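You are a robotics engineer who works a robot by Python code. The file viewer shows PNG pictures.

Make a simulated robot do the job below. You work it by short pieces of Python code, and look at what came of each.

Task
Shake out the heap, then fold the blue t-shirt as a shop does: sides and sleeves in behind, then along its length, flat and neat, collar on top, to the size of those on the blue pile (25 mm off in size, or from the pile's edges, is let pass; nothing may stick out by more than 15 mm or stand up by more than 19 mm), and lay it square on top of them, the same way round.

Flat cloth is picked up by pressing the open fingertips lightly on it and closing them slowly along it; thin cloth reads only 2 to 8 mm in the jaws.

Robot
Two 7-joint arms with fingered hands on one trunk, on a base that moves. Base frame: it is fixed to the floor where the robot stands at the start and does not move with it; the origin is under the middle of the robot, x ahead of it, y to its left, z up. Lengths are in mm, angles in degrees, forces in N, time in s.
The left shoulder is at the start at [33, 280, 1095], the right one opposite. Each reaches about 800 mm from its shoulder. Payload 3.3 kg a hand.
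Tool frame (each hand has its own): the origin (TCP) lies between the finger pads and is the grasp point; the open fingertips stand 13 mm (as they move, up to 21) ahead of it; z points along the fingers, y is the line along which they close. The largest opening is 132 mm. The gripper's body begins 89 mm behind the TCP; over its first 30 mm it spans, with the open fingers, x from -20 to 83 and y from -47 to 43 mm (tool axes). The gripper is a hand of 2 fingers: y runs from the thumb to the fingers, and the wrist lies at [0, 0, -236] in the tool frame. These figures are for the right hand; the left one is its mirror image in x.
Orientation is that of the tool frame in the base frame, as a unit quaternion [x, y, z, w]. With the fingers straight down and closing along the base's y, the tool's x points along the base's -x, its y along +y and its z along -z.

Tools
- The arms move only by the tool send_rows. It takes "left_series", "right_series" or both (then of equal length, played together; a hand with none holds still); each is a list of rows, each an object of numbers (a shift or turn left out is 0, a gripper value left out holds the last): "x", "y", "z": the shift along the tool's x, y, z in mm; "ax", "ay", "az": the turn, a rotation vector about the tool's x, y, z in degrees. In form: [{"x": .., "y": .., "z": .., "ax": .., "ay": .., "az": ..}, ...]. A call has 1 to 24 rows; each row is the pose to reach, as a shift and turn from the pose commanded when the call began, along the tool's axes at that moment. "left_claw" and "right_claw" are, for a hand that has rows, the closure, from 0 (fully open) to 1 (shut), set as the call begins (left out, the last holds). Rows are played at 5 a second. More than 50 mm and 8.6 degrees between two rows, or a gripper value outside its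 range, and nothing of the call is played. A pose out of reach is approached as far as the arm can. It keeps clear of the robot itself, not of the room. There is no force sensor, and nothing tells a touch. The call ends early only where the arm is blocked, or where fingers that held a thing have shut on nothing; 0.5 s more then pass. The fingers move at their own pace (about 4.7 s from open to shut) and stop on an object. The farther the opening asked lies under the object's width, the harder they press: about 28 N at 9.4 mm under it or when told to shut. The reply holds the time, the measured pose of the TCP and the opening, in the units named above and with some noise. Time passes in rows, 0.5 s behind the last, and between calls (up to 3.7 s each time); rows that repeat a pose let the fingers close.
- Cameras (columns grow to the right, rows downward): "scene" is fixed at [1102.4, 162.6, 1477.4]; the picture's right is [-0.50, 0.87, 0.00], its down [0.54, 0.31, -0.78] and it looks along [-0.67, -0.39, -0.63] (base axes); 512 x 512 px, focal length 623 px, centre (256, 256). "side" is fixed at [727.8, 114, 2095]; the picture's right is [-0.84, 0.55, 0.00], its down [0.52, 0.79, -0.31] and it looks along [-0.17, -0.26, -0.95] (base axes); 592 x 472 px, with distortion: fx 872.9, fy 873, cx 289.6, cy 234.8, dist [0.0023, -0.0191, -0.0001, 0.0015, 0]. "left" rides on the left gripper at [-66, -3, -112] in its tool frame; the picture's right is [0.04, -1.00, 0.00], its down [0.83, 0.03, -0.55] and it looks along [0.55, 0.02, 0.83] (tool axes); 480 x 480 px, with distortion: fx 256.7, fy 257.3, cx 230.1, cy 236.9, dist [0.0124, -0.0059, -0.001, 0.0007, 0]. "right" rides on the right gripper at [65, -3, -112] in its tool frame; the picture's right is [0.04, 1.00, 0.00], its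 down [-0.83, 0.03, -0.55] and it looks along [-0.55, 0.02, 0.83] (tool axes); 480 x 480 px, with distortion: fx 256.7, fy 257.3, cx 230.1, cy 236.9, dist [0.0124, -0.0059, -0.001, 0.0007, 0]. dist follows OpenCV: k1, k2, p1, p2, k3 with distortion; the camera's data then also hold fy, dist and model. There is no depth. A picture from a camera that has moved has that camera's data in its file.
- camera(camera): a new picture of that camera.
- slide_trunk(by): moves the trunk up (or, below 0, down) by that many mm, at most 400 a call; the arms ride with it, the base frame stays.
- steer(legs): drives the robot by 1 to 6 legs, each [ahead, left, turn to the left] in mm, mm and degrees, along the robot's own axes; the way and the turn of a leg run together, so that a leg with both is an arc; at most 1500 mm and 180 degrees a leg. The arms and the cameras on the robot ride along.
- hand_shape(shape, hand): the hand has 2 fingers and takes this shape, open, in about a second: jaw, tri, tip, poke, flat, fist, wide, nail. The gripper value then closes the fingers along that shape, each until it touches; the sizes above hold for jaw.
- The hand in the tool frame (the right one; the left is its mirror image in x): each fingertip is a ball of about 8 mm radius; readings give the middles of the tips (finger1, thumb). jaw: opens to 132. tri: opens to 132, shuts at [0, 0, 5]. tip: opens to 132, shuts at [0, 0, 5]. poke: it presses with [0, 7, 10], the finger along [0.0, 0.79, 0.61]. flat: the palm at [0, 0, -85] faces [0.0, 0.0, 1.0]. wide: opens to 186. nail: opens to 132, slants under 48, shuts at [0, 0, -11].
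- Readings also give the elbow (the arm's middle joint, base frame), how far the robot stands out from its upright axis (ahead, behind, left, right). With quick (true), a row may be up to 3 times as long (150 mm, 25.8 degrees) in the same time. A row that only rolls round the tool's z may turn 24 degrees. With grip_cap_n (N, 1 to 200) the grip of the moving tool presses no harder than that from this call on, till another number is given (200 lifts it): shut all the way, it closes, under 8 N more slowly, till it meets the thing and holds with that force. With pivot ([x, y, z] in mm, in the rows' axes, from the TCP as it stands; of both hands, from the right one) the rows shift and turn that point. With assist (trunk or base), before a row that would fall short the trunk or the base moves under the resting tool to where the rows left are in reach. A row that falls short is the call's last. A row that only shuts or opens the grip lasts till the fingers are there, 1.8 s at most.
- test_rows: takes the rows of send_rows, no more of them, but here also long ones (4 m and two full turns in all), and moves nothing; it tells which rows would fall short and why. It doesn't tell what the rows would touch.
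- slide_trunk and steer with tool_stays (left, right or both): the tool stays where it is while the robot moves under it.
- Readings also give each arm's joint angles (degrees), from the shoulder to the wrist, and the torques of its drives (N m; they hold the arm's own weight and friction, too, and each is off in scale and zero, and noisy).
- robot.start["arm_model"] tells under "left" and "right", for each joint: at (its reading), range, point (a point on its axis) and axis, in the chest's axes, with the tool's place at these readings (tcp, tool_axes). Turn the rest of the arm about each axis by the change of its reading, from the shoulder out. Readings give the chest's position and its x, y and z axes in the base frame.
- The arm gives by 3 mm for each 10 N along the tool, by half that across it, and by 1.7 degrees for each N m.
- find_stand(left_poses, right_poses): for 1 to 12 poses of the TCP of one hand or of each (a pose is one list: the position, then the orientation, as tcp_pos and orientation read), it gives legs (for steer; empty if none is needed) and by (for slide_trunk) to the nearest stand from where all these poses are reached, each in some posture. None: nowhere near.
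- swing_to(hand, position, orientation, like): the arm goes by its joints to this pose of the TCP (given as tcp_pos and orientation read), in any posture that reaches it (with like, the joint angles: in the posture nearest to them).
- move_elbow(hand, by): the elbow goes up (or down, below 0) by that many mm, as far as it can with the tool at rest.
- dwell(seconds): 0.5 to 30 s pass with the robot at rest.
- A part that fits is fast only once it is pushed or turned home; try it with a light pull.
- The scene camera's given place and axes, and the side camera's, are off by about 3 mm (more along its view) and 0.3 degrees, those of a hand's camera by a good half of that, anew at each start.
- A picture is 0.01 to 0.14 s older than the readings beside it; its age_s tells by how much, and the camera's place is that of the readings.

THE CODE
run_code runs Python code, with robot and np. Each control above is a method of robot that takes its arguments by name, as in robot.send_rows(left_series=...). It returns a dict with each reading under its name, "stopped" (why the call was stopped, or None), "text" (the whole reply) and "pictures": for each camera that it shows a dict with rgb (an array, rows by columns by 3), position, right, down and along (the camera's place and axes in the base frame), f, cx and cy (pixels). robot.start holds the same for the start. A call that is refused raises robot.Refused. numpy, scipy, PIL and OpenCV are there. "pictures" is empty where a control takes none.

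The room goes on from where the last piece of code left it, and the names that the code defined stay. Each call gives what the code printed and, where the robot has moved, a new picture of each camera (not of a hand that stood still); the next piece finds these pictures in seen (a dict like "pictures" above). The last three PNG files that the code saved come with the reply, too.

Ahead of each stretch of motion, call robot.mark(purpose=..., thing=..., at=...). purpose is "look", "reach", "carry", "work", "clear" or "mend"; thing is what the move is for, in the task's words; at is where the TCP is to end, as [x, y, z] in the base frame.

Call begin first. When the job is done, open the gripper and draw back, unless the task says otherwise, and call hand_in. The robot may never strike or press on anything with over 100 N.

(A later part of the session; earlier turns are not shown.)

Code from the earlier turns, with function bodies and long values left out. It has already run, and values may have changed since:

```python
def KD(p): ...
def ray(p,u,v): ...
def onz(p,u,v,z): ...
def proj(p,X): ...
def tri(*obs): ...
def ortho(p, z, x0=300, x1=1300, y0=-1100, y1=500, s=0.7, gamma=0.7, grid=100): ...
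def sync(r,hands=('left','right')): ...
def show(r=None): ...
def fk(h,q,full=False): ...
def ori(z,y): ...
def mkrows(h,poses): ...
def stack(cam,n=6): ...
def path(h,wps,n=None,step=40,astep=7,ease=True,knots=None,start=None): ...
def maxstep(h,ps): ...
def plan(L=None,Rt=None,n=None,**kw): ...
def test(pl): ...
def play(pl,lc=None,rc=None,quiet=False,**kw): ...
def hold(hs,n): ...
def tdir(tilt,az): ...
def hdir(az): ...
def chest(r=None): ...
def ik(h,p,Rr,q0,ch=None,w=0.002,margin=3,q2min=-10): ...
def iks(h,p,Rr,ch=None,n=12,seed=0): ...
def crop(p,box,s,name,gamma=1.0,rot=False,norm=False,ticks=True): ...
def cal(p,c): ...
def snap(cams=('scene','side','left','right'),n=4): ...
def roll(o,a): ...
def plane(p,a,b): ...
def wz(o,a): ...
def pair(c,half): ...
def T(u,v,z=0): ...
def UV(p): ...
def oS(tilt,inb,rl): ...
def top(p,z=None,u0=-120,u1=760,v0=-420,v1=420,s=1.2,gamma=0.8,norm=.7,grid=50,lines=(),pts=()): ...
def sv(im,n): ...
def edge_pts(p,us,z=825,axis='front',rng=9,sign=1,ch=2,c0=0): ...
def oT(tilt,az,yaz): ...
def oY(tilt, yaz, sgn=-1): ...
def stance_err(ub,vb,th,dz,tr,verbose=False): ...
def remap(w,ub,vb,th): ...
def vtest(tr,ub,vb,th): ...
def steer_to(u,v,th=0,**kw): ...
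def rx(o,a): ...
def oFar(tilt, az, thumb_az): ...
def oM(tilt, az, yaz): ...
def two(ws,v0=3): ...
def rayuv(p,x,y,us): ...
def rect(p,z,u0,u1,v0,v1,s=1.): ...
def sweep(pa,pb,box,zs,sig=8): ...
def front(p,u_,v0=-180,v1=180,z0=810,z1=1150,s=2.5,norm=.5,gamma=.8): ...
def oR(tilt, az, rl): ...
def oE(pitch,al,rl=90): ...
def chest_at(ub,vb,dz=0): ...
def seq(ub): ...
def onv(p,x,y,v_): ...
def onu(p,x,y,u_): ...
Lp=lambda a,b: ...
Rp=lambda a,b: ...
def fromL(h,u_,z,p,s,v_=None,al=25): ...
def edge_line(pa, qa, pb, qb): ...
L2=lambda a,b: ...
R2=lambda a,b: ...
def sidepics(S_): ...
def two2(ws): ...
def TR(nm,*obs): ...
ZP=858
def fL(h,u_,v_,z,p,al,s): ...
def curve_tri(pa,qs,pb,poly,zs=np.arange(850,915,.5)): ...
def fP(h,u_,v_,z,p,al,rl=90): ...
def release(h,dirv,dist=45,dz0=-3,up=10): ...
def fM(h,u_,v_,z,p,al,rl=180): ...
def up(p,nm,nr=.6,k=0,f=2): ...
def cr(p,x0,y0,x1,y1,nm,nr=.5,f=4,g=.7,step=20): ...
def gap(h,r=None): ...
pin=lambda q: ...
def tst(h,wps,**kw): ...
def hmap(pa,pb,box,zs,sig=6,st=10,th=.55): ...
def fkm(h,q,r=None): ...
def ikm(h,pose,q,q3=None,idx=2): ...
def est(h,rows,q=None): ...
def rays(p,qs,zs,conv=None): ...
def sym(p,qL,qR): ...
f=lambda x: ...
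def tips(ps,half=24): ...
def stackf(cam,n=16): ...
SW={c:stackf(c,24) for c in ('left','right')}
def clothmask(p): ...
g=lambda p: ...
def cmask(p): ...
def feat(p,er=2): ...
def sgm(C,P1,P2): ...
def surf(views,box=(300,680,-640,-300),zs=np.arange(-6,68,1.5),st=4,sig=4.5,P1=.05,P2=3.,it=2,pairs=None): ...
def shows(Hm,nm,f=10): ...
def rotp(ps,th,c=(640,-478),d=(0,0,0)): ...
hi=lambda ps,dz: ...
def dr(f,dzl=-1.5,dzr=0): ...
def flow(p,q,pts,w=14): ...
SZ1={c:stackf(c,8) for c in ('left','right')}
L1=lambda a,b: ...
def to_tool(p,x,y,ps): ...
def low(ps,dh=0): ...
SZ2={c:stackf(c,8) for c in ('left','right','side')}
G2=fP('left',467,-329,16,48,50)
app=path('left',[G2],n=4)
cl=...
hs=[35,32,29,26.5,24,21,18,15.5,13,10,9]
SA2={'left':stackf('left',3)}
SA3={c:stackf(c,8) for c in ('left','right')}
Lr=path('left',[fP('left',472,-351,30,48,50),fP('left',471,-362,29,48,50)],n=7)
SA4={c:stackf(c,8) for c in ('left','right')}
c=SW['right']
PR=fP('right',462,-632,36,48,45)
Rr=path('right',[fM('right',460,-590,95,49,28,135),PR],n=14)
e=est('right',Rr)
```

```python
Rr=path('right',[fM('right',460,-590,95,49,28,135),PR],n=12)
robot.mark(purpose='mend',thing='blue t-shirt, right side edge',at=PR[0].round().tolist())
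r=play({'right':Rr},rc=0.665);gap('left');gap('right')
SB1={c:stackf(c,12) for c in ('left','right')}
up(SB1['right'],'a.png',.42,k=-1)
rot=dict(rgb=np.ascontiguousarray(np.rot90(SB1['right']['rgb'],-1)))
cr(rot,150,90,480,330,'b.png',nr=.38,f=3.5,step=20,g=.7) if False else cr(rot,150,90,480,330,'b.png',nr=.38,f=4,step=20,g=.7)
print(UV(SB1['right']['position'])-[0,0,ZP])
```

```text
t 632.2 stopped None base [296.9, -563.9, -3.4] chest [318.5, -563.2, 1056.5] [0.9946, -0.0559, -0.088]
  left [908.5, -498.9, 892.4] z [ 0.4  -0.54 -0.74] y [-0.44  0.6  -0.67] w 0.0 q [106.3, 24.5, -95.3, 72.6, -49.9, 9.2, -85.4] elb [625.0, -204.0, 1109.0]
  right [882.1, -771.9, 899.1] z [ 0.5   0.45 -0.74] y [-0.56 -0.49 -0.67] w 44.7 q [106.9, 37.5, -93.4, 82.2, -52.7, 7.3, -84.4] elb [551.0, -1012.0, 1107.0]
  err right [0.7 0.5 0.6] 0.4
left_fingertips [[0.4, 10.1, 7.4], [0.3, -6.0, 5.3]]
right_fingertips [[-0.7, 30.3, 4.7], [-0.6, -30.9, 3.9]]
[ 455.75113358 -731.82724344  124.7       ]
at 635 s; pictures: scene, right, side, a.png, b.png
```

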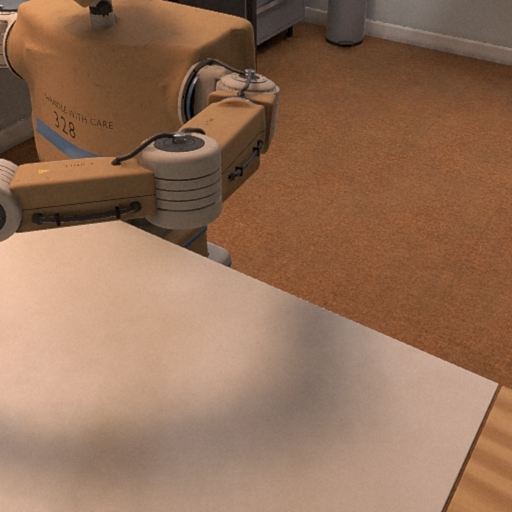

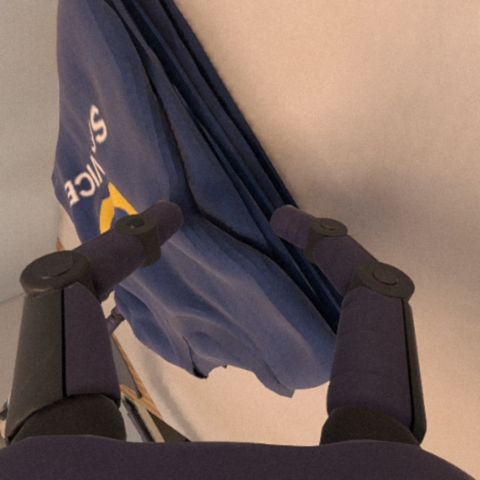

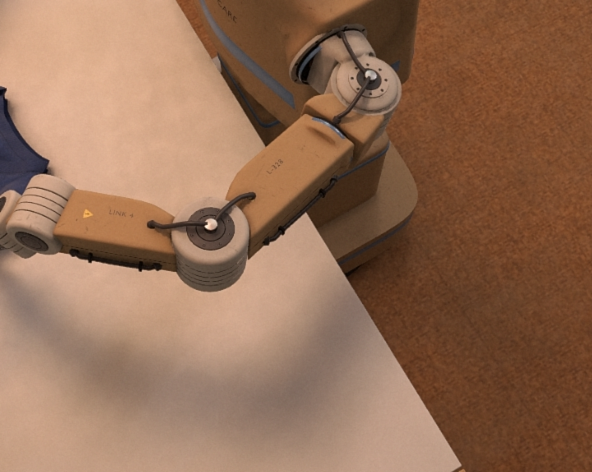

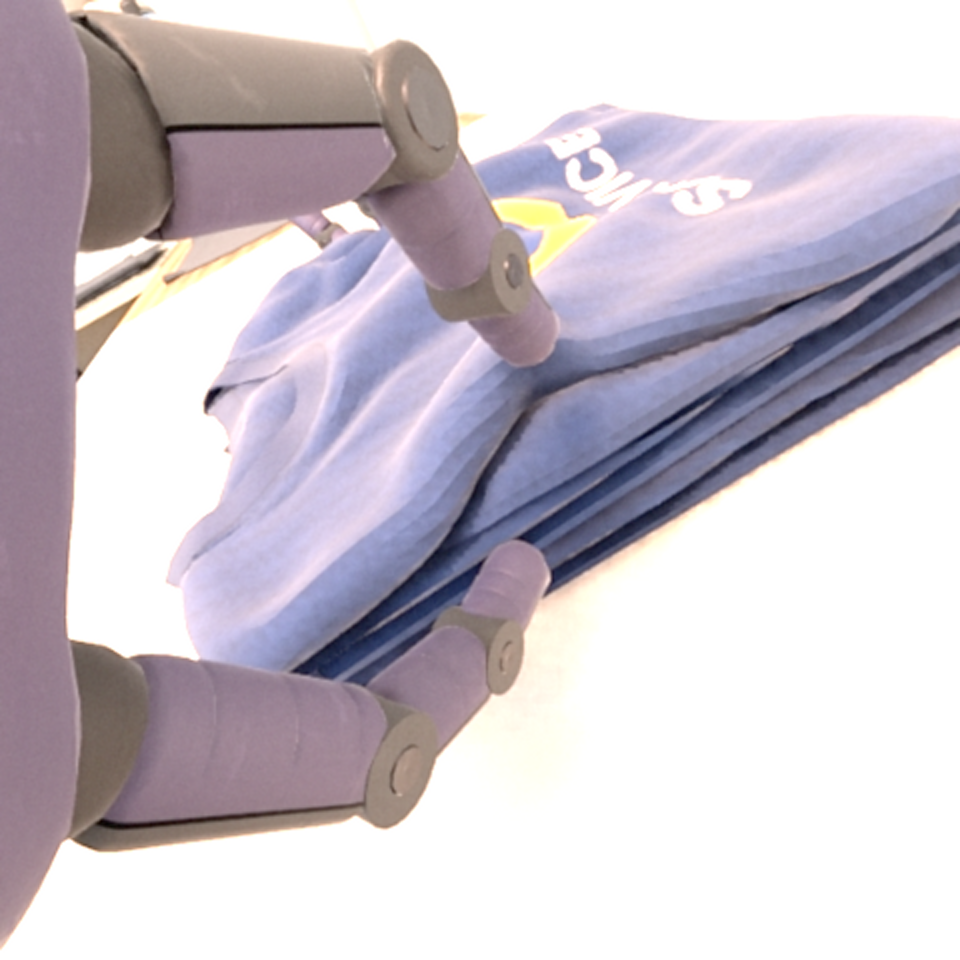

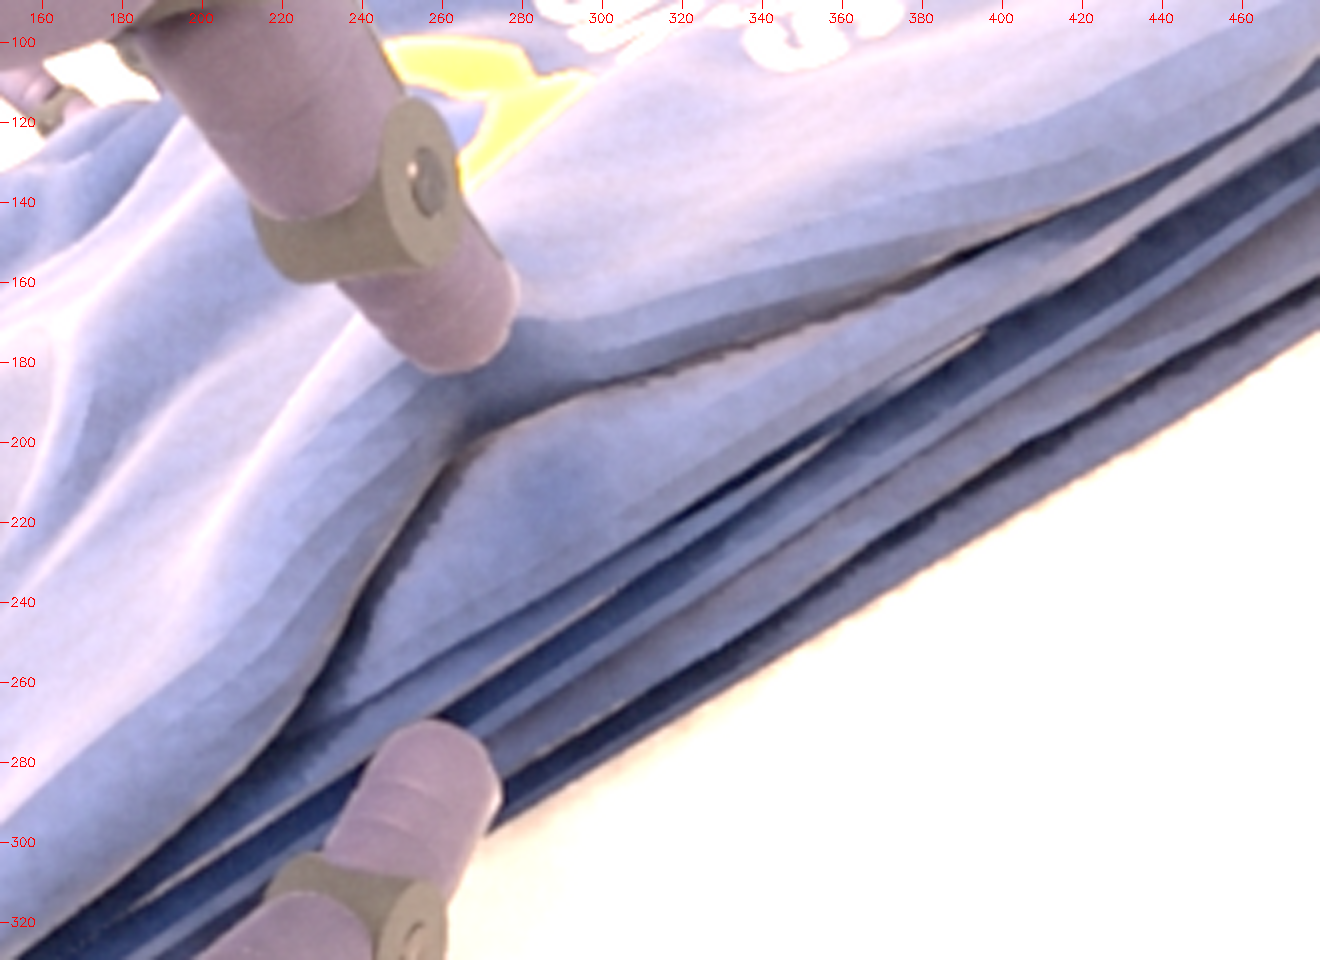

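```python
R1=lambda a,b:(b,479-a)
c=SB1['right']
rays(c,[('notch',R1(265,198)),('e300',R1(300,186)),('e340',R1(340,173)),('e400',R1(400,148)),('e240',R1(240,237)),('e220',R1(220,270)),('e180',R1(180,307)),('crest',R1(255,178))],[10,15,20,25,30,35,40,45])
rays(c,[('lobe low',R1(280,238)),('lobe low2',R1(340,202)),('pile top edge',R1(280,254)),('pile top edge2',R1(350,204)),('foot',R1(290,286)),('foot2',R1(440,195))],[-37,-5,0,5,10,15])
sv(top(SA4['right'],z=ZP+28,u0=400,u1=660,v0=-660,v1=-520,s=4,norm=.42,lines=(-617,)),'a.png')
sv(top(c,z=ZP+28,u0=400,u1=660,v0=-660,v1=-520,s=4,norm=.42,lines=(-617,)),'b.png')
```

```text
notch [(10, [481.0, -571.0]), (15, [479.0, -578.0]), (20, [478.0, -585.0]), (25, [477.0, -592.0]), (30, [476.0, -599.0]), (35, [475.0, -606.0]), (40, [474.0, -613.0]), (45, [473.0, -620.0])]
e300 [(10, [506.0, -579.0]), (15, [504.0, -586.0]), (20, [502.0, -593.0]), (25, [500.0, -599.0]), (30, [498.0, -606.0]), (35, [495.0, -613.0]), (40, [493.0, -619.0]), (45, [491.0, -626.0])]
e340 [(10, [533.0, -590.0]), (15, [530.0, -596.0]), (20, [526.0, -602.0]), (25, [523.0, -608.0]), (30, [520.0, -614.0]), (35, [516.0, -621.0]), (40, [513.0, -627.0]), (45, [510.0, -633.0])]
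e400 [(10, [573.0, -598.0]), (15, [568.0, -604.0]), (20, [563.0, -610.0]), (25, [558.0, -616.0]), (30, [553.0, -621.0]), (35, [548.0, -627.0]), (40, [543.0, -633.0]), (45, [537.0, -639.0])]
e240 [(10, [450.0, -596.0]), (15, [450.0, -602.0]), (20, [450.0, -608.0]), (25, [451.0, -614.0]), (30, [451.0, -620.0]), (35, [451.0, -626.0]), (40, [451.0, -632.0]), (45, [452.0, -638.0])]
e220 [(10, [429.0, -615.0]), (15, [430.0, -620.0]), (20, [431.0, -625.0]), (25, [432.0, -630.0]), (30, [433.0, -635.0]), (35, [435.0, -640.0]), (40, [436.0, -645.0]), (45, [437.0, -650.0])]
e180 [(10, [398.0, -625.0]), (15, [400.0, -630.0]), (20, [403.0, -634.0]), (25, [405.0, -639.0]), (30, [408.0, -644.0]), (35, [411.0, -648.0]), (40, [413.0, -653.0]), (45, [416.0, -658.0])]
crest [(10, [485.0, -537.0]), (15, [484.0, -546.0]), (20, [482.0, -554.0]), (25, [481.0, -563.0]), (30, [480.0, -571.0]), (35, [479.0, -580.0]), (40, [477.0, -588.0]), (45, [476.0, -597.0])]
lobe low [(-37, [478.0, -569.0]), (-5, [474.0, -601.0]), (0, [473.0, -606.0]), (5, [472.0, -611.0]), (10, [472.0, -616.0]), (15, [471.0, -621.0])]
lobe low2 [(-37, [540.0, -567.0]), (-5, [524.0, -600.0]), (0, [521.0, -605.0]), (5, [518.0, -610.0]), (10, [516.0, -615.0]), (15, [513.0, -620.0])]
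pile top edge [(-37, [470.0, -585.0]), (-5, [467.0, -614.0]), (0, [467.0, -619.0]), (5, [467.0, -623.0]), (10, [466.0, -628.0]), (15, [466.0, -633.0])]
pile top edge2 [(-37, [545.0, -575.0]), (-5, [527.0, -606.0]), (0, [524.0, -611.0]), (5, [522.0, -616.0]), (10, [519.0, -621.0]), (15, [516.0, -625.0])]
foot [(-37, [463.0, -618.0]), (-5, [462.0, -640.0]), (0, [462.0, -644.0]), (5, [461.0, -647.0]), (10, [461.0, -651.0]), (15, [461.0, -654.0])]
foot2 [(-37, [594.0, -613.0]), (-5, [566.0, -636.0]), (0, [562.0, -640.0]), (5, [558.0, -644.0]), (10, [554.0, -647.0]), (15, [549.0, -651.0])]
at 635 s; pictures: a.png, b.png
```

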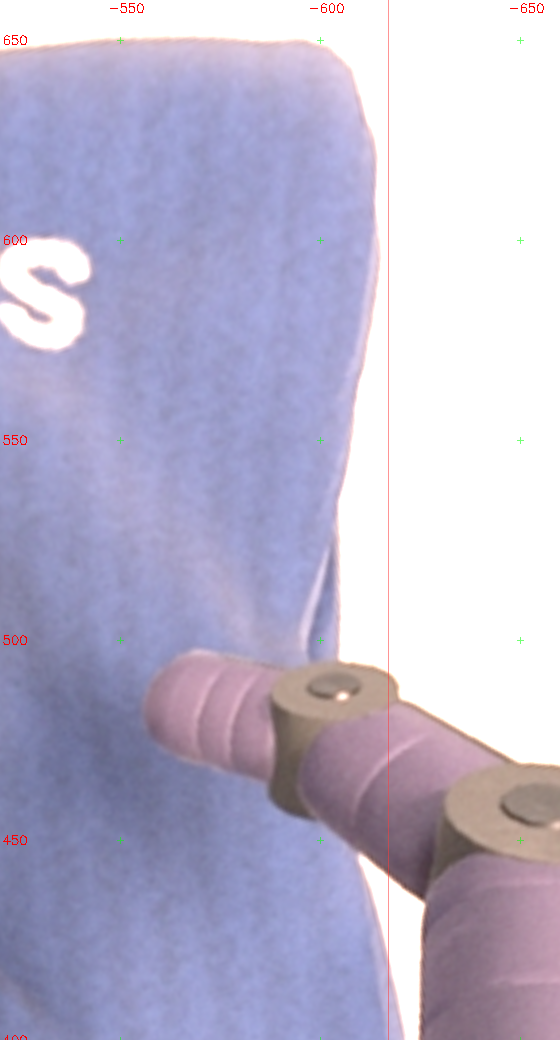

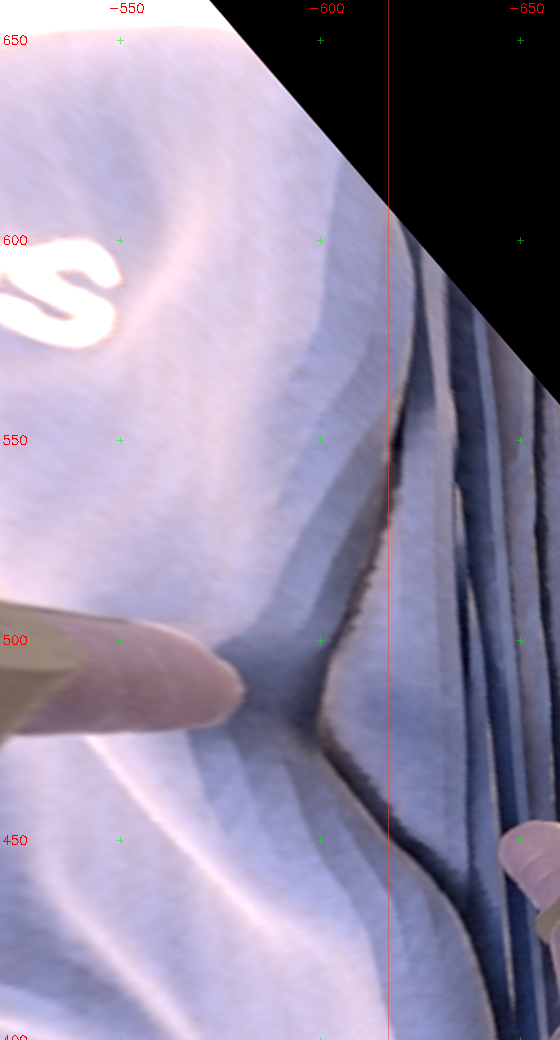

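```python
G3=fP('right',481,-589,41,48,56)
app=path('right',[fP('right',472,-612,41,48,51),G3],n=6)
cl=[fP('right',u_,v_,z,48,56) for u_,v_,z in [(481.3,-586.5,40.5),(481.6,-584,39.5),(482,-582,38.5),(482,-580.5,37.5),(482,-579.5,37),(482,-579.5,36.5),(482,-580,36),(482,-580.5,36),(482,-581,36),(482,-581,36.5)]]
hs=[30.5,28,25,22,19,16.5,14,11,9,9]
for q in app: print(tips(q,30.5),round(low(q,5)))
for q,h_ in zip(cl,hs): print(tips(q,h_))
assert 'every row' in test({'right':app+cl})['text']
robot.mark(purpose='mend',thing='blue t-shirt, pinch the right side edge',at=cl[-1][0].round().tolist())
r=play({'right':app},quiet=True)
SB2={'right':stackf('right',3)}
r=play({'right':cl},rc=1.0);gap('right')
SB3={c:stackf(c,8) for c in ('left','right')}
up(SB2['right'],'c.png',.42,k=-1);up(SB3['right'],'a.png',.42,k=-1)
```

```text
[[447.4, -646.0, 17.6], [478.9, -613.4, 58.4]] 2
[[451.3, -640.3, 19.8], [481.6, -606.6, 60.6]] 4
[[456.3, -631.9, 21.3], [485.1, -596.9, 62.1]] 5
[[461.5, -622.2, 21.3], [488.8, -586.0, 62.2]] 5
[[465.8, -613.2, 21.3], [491.8, -576.1, 62.2]] 5
[[468.0, -608.3, 21.3], [493.3, -570.8, 62.2]] 5
[[468.3, -605.8, 20.8], [493.6, -568.3, 61.7]]
[[469.6, -601.8, 21.5], [492.9, -567.3, 59.0]]
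[[471.2, -598.0, 22.5], [492.0, -567.2, 56.0]]
[[472.5, -594.6, 23.5], [490.8, -567.5, 53.0]]
[[473.7, -591.8, 25.0], [489.5, -568.3, 50.5]]
[[474.8, -590.2, 26.2], [488.5, -569.9, 48.3]]
[[475.8, -589.2, 27.4], [487.4, -571.9, 46.1]]
[[477.1, -587.8, 29.4], [486.2, -574.3, 44.1]]
[[477.9, -587.1, 30.7], [485.4, -576.0, 42.8]]
[[477.9, -587.1, 31.2], [485.4, -576.0, 43.3]]
TEST 16 rows: every row is in reach
right fingertips at the last pose, as now bent (base frame): [[894.0, -738.0, 875.0], [921.0, -702.0, 916.0]]
t 640.1 stopped None base [296.9, -563.9, -3.4] chest [318.8, -562.9, 1056.5] [0.9945, -0.0559, -0.0882]
  left [908.5, -498.7, 892.4] z [ 0.4  -0.54 -0.74] y [-0.44  0.6  -0.67] w 0.0 q [106.3, 24.5, -95.3, 72.7, -50.0, 9.2, -85.4] elb [625.0, -204.0, 1109.0]
  right [905.1, -723.1, 899.1] z [ 0.4   0.53 -0.74] y [-0.45 -0.59 -0.67] w 0.0 q [107.1, 25.3, -96.7, 63.5, -51.1, 20.3, -96.6] elb [581.0, -957.0, 1112.0]
  err right [-0.   0.2  0.1] 0.3
right_fingertips [[0.1, 7.1, 6.7], [0.1, -9.2, 6.1]]
at 640 s; pictures: scene, right, side, c.png, a.png
```

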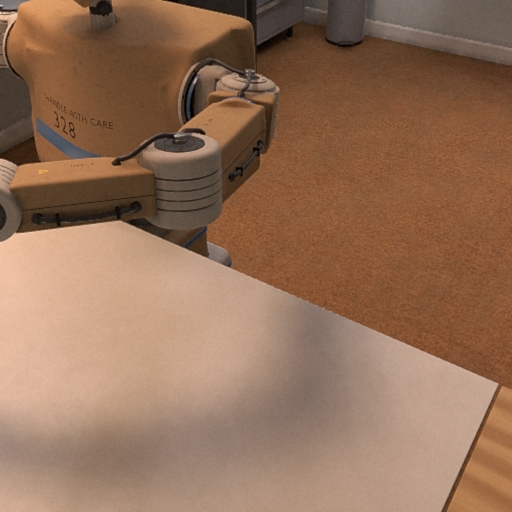

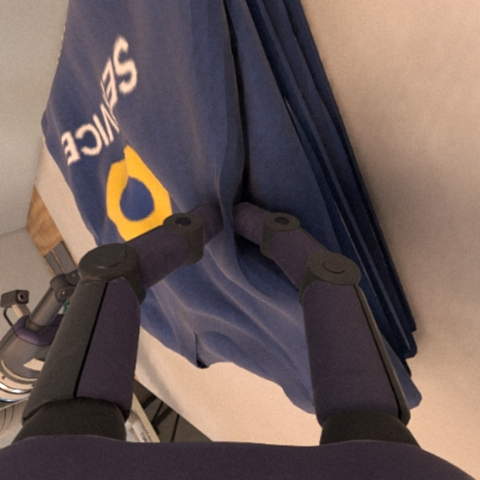

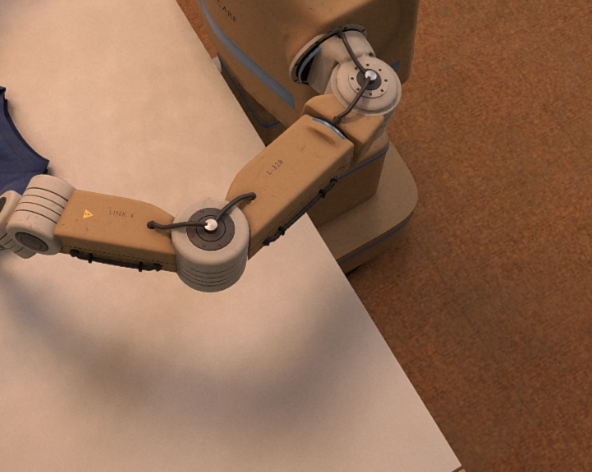

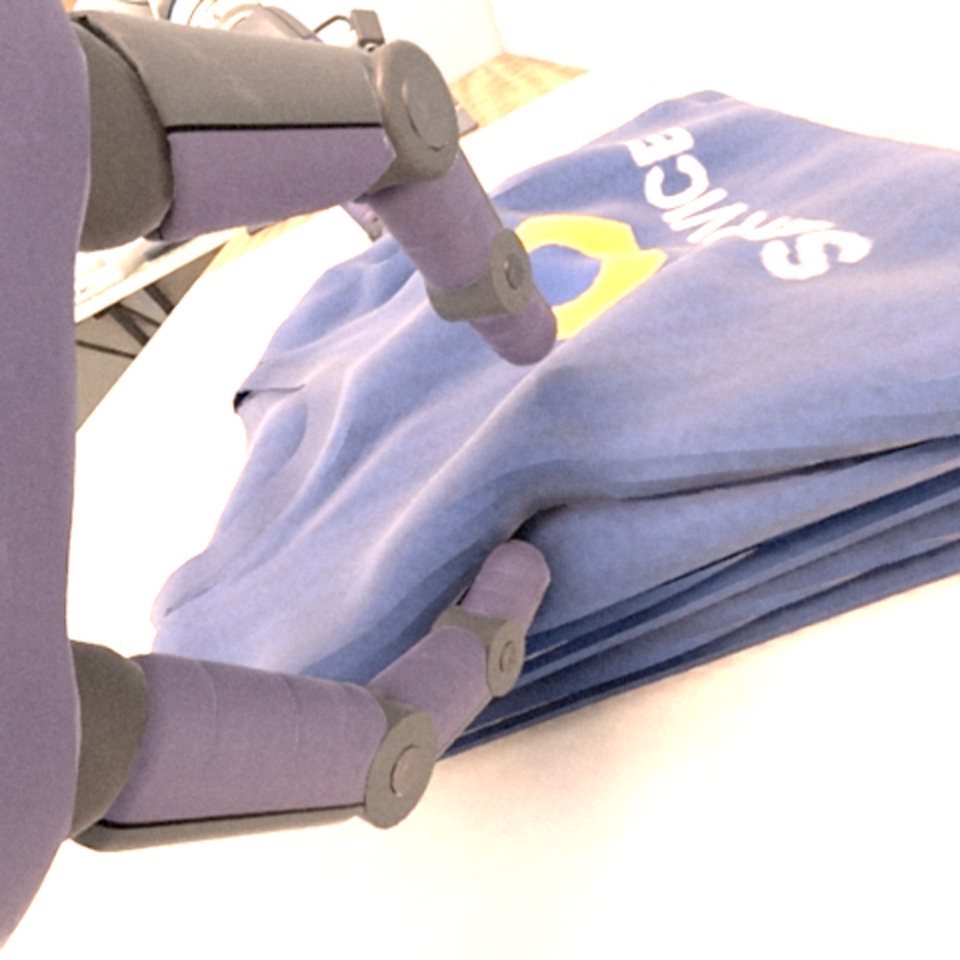

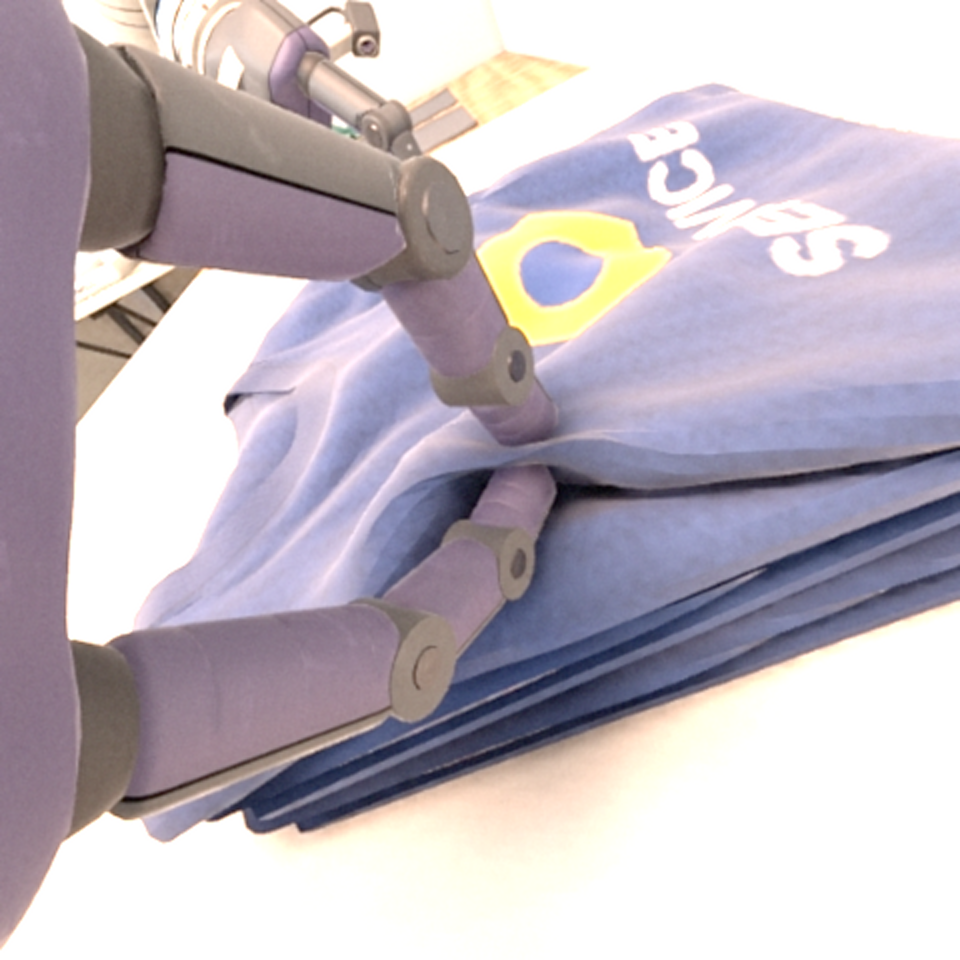

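```python
Rr=path('right',[fP('right',483,-594,36,48,56),fP('right',484,-607,30,48,56)],n=8)
robot.mark(purpose='mend',thing='blue t-shirt, draw the top flat across',at=Rr[-1][0].round().tolist())
r=play({'right':Rr});gap('right');gap('left')
SB4={c:stackf(c,8) for c in ('left','right')}
up(SB4['left'],'b.png',.5,k=1);up(SB4['right'],'a.png',.42,k=-1)
```

```text
t 642.1 stopped None base [296.9, -563.9, -3.4] chest [318.7, -563.0, 1056.5] [0.9945, -0.0559, -0.0882]
  left [908.5, -498.7, 892.4] z [ 0.4  -0.54 -0.74] y [-0.44  0.6  -0.67] w 0.0 q [106.3, 24.5, -95.3, 72.7, -49.9, 9.2, -85.4] elb [625.0, -204.0, 1109.0]
  right [905.8, -749.3, 892.6] z [ 0.4   0.53 -0.74] y [-0.45 -0.59 -0.67] w 0.0 q [106.7, 28.0, -97.7, 62.9, -50.8, 22.3, -99.5] elb [576.0, -970.0, 1108.0]
  err right [0.3 0.1 0.1] 0.3
right_fingertips [[0.1, 7.1, 6.7], [0.1, -9.2, 6.1]]
left_fingertips [[0.4, 10.1, 7.4], [0.3, -6.0, 5.3]]
at 654 s; pictures: scene, right, side, b.png, a.png
```

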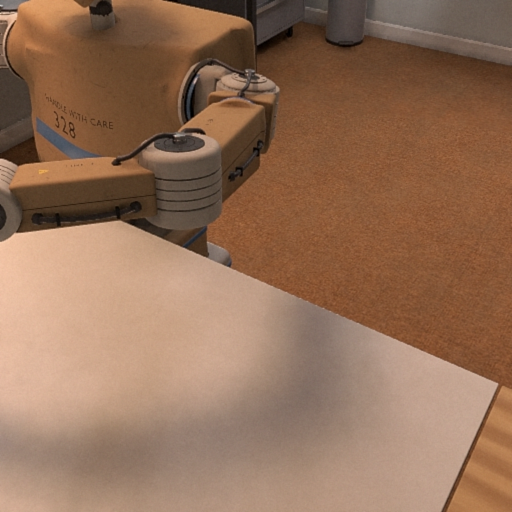

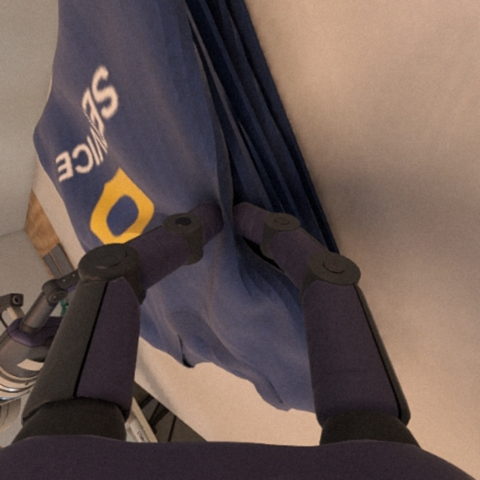

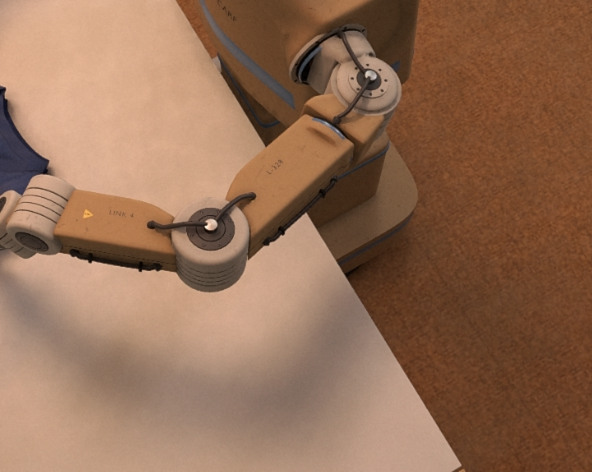

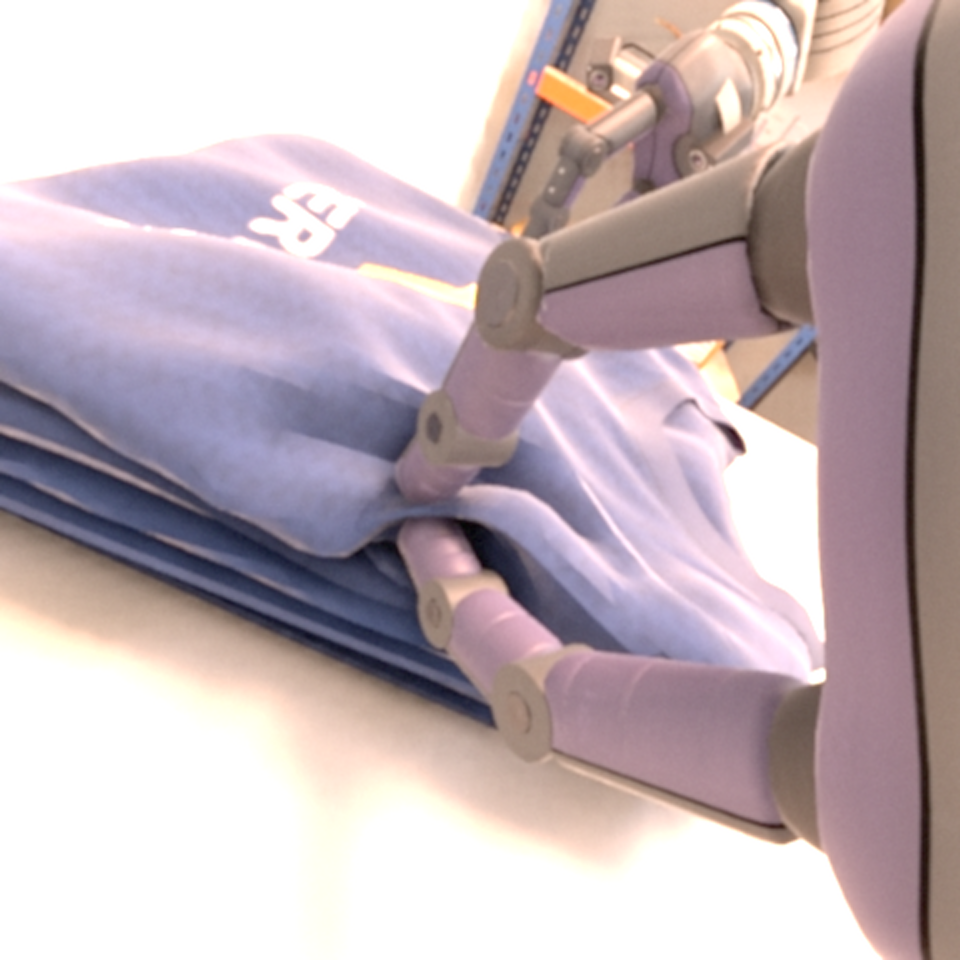

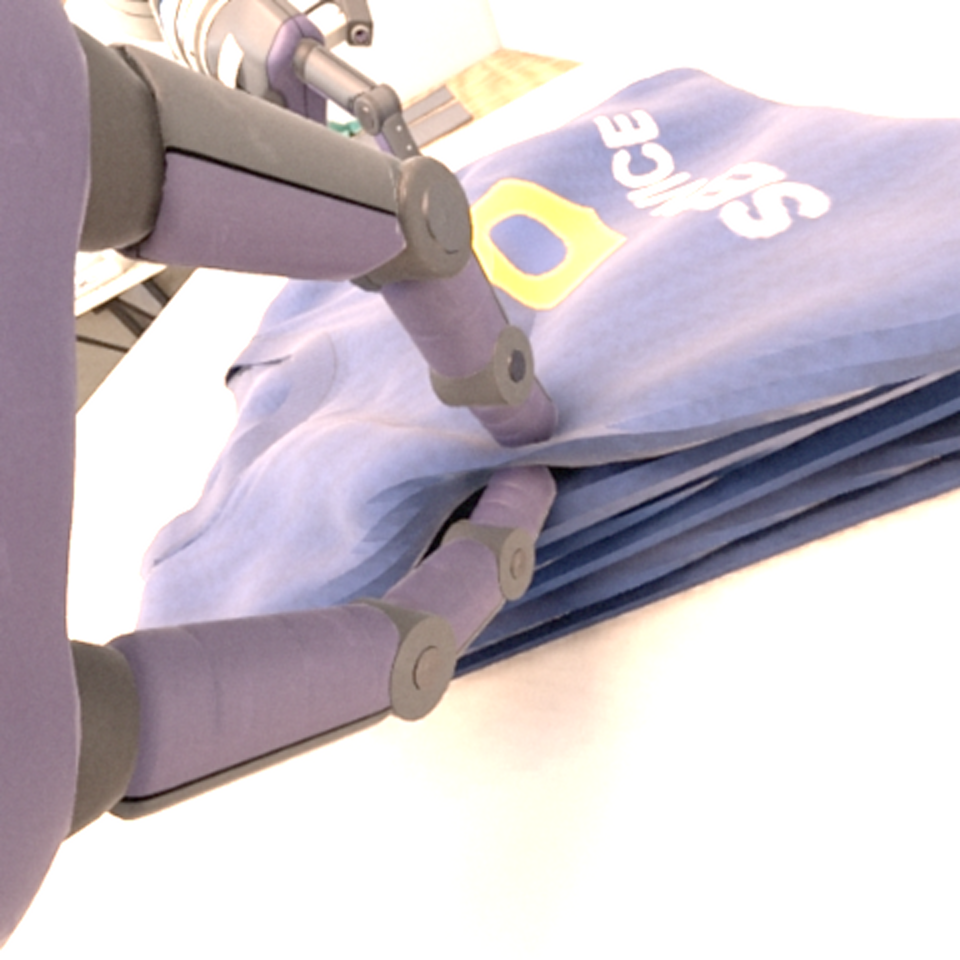

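```python
Lr=path('left',[fP('left',471,-356,27,48,50)],n=4);Rr=path('right',[fP('right',484,-611,28,48,56)],n=4)
robot.mark(purpose='mend',thing='blue t-shirt, draw the top flat across',at=Rr[-1][0].round().tolist())
r=play({'left':Lr,'right':Rr});gap('right');gap('left')
SB5={c:stackf(c,4) for c in ('left','right')}
up(SB5['left'],'b.png',.5,k=1);up(SB5['right'],'a.png',.42,k=-1)
```

```text
t 656.5 stopped None base [296.9, -563.9, -3.4] chest [318.7, -563.0, 1056.5] [0.9945, -0.0559, -0.0881]
  left [909.3, -492.6, 890.5] z [ 0.4  -0.54 -0.74] y [-0.44  0.6  -0.67] w 0.0 q [106.1, 25.4, -95.4, 72.9, -49.8, 9.4, -86.0] elb [624.0, -200.0, 1107.0]
  right [905.8, -753.3, 890.5] z [ 0.4   0.53 -0.74] y [-0.45 -0.59 -0.67] w 0.0 q [106.5, 28.4, -97.8, 62.8, -50.6, 22.5, -99.9] elb [575.0, -972.0, 1107.0]
  err left [ 1. -1.  1.] 0.2
  err right [0.6 0.1 0. ] 0.3
right_fingertips [[0.1, 7.1, 6.7], [0.1, -9.2, 6.1]]
left_fingertips [[0.4, 10.1, 7.4], [0.3, -6.0, 5.3]]
at 658 s; pictures: scene, right, left, side, b.png, a.png
```

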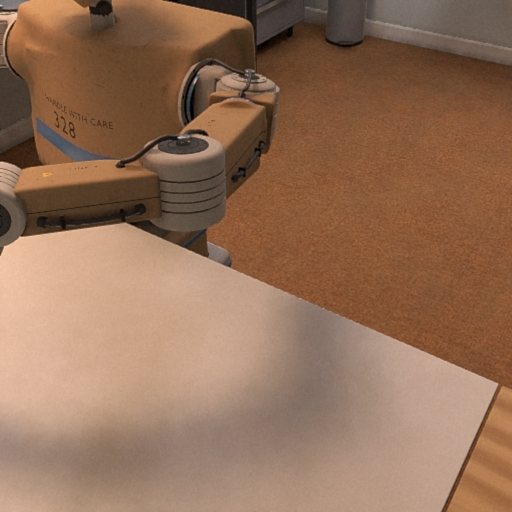

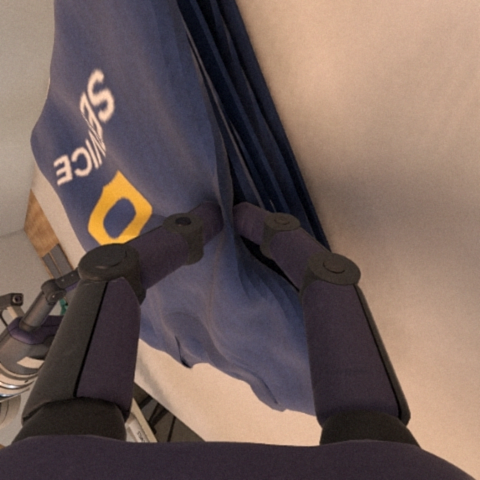

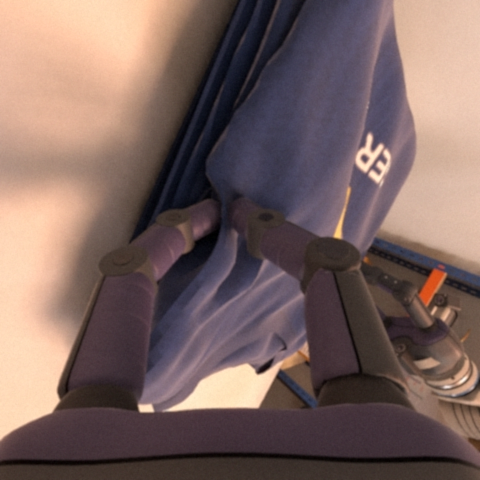

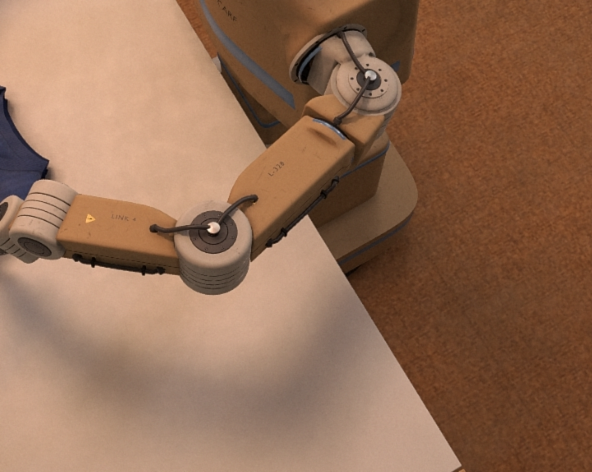

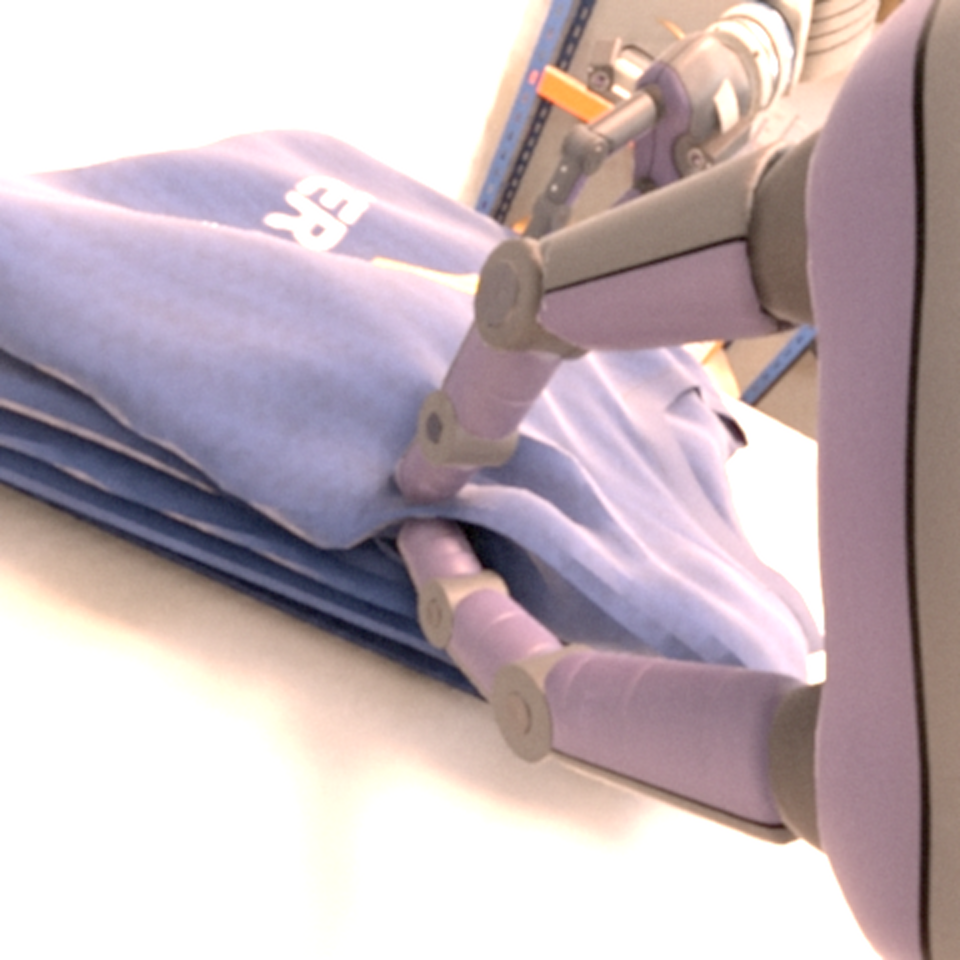

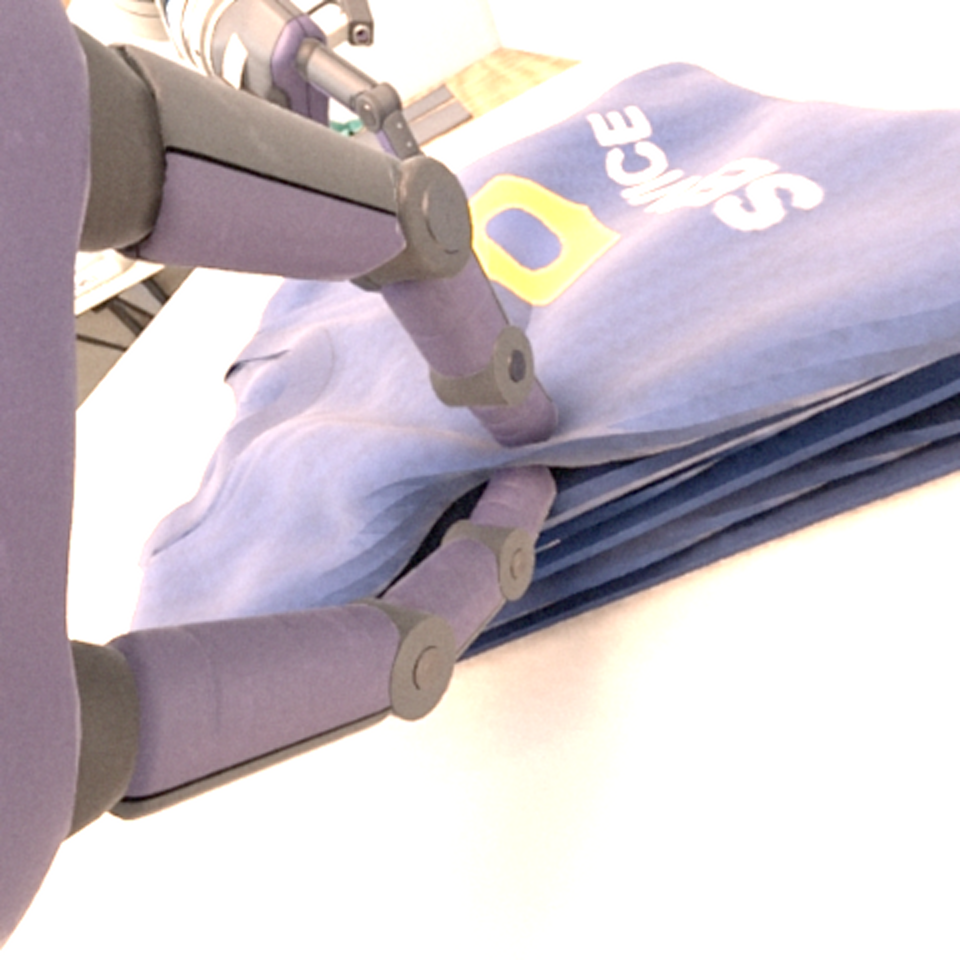

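```python
prof=[(0,0,.5),(0,0,2),(0,1,3.5),(0,3,4.5),(0,7,5),(-1,14,4),(-2,24,4),(-3,32,10)]
Lr=[fP('left',471+a_,-356+b_,27+c_,48,50) for a_,b_,c_ in prof]
Rr=[fP('right',484+a_,-611-b_,28+c_,48,56) for a_,b_,c_ in prof]
VL=fM('left',460,-385,165,56,10);VR=fM('right',460,-570,165,56,8)
Lr+=path('left',[fP('left',465,-318,85,49,42,105),VL],start=Lr[-1],n=15)
Rr+=path('right',[fP('right',475,-648,85,49,46,105),VR],start=Rr[-1],n=15)
print(maxstep('left',Lr),maxstep('right',Rr))
r=test({'left':Lr,'right':Rr});assert 'every row' in r['text']
print(min(x[1][2] for x in est('left',Lr)),min(x[1][2] for x in est('right',Rr)))
robot.mark(purpose='clear',thing='blue t-shirt',at=VL[0].round().tolist())
r=play({'left':Lr,'right':Rr},lc=0.3,rc=0.3)
SC1={c:stackf(c,20) for c in ('left','right')}
sv(top(SC1['left'],z=ZP+22,u0=280,u1=700,v0=-660,v1=-280,s=2.3,norm=.6,lines=(-346,-617)),'a.png')
sv(top(SC1['right'],z=ZP+22,u0=280,u1=700,v0=-660,v1=-280,s=2.3,norm=.6,lines=(-346,-617)),'b.png')
Hm=surf([SC1['left'],SC1['right']],zs=np.arange(9,66,1.5));shows(Hm,'c.png')
```

```text
(np.float64(19.886660513707834), np.float64(4.7499552224833925)) (np.float64(19.24985629572754), np.float64(4.488384644673935))
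TEST 23 rows: every row is in reach
left fingertips at the last pose, as now bent (base frame): [[902.0, -514.0, 1022.0], [897.0, -529.0, 1023.0]]
right fingertips at the last pose, as now bent (base frame): [[888.0, -716.0, 1022.0], [887.0, -699.0, 1022.0]]
1105.0 1105.0
t 664.9 stopped None base [296.9, -563.9, -3.4] chest [318.2, -563.0, 1056.5] [0.9946, -0.0559, -0.0877]
  left [895.6, -522.7, 1027.1] z [ 0.55 -0.13 -0.83] y [0.23 0.97 0.  ] w 92.8 q [134.8, -4.6, -115.3, 54.2, -66.8, 22.4, -126.1] elb [574.0, -346.0, 1232.0]
  right [884.1, -708.2, 1027.3] z [ 0.55  0.05 -0.83] y [ 0.08 -1.   -0.  ] w 89.9 q [135.3, 2.3, -113.8, 60.7, -68.3, 19.4, -125.3] elb [546.9, -842.0, 1237.0]
  err left [ 0.4 -0.2 -0. ] 0.2
  err right [ 0.6 -0.2  0.2] 0.3
pct 5,25,50,75,90,95,98,99.5 [-6.2 18.7 27.5 33.8 44.5 48.5 52.5 55.1]
at 665 s; pictures: scene, right, left, side, a.png, b.png, c.png
```

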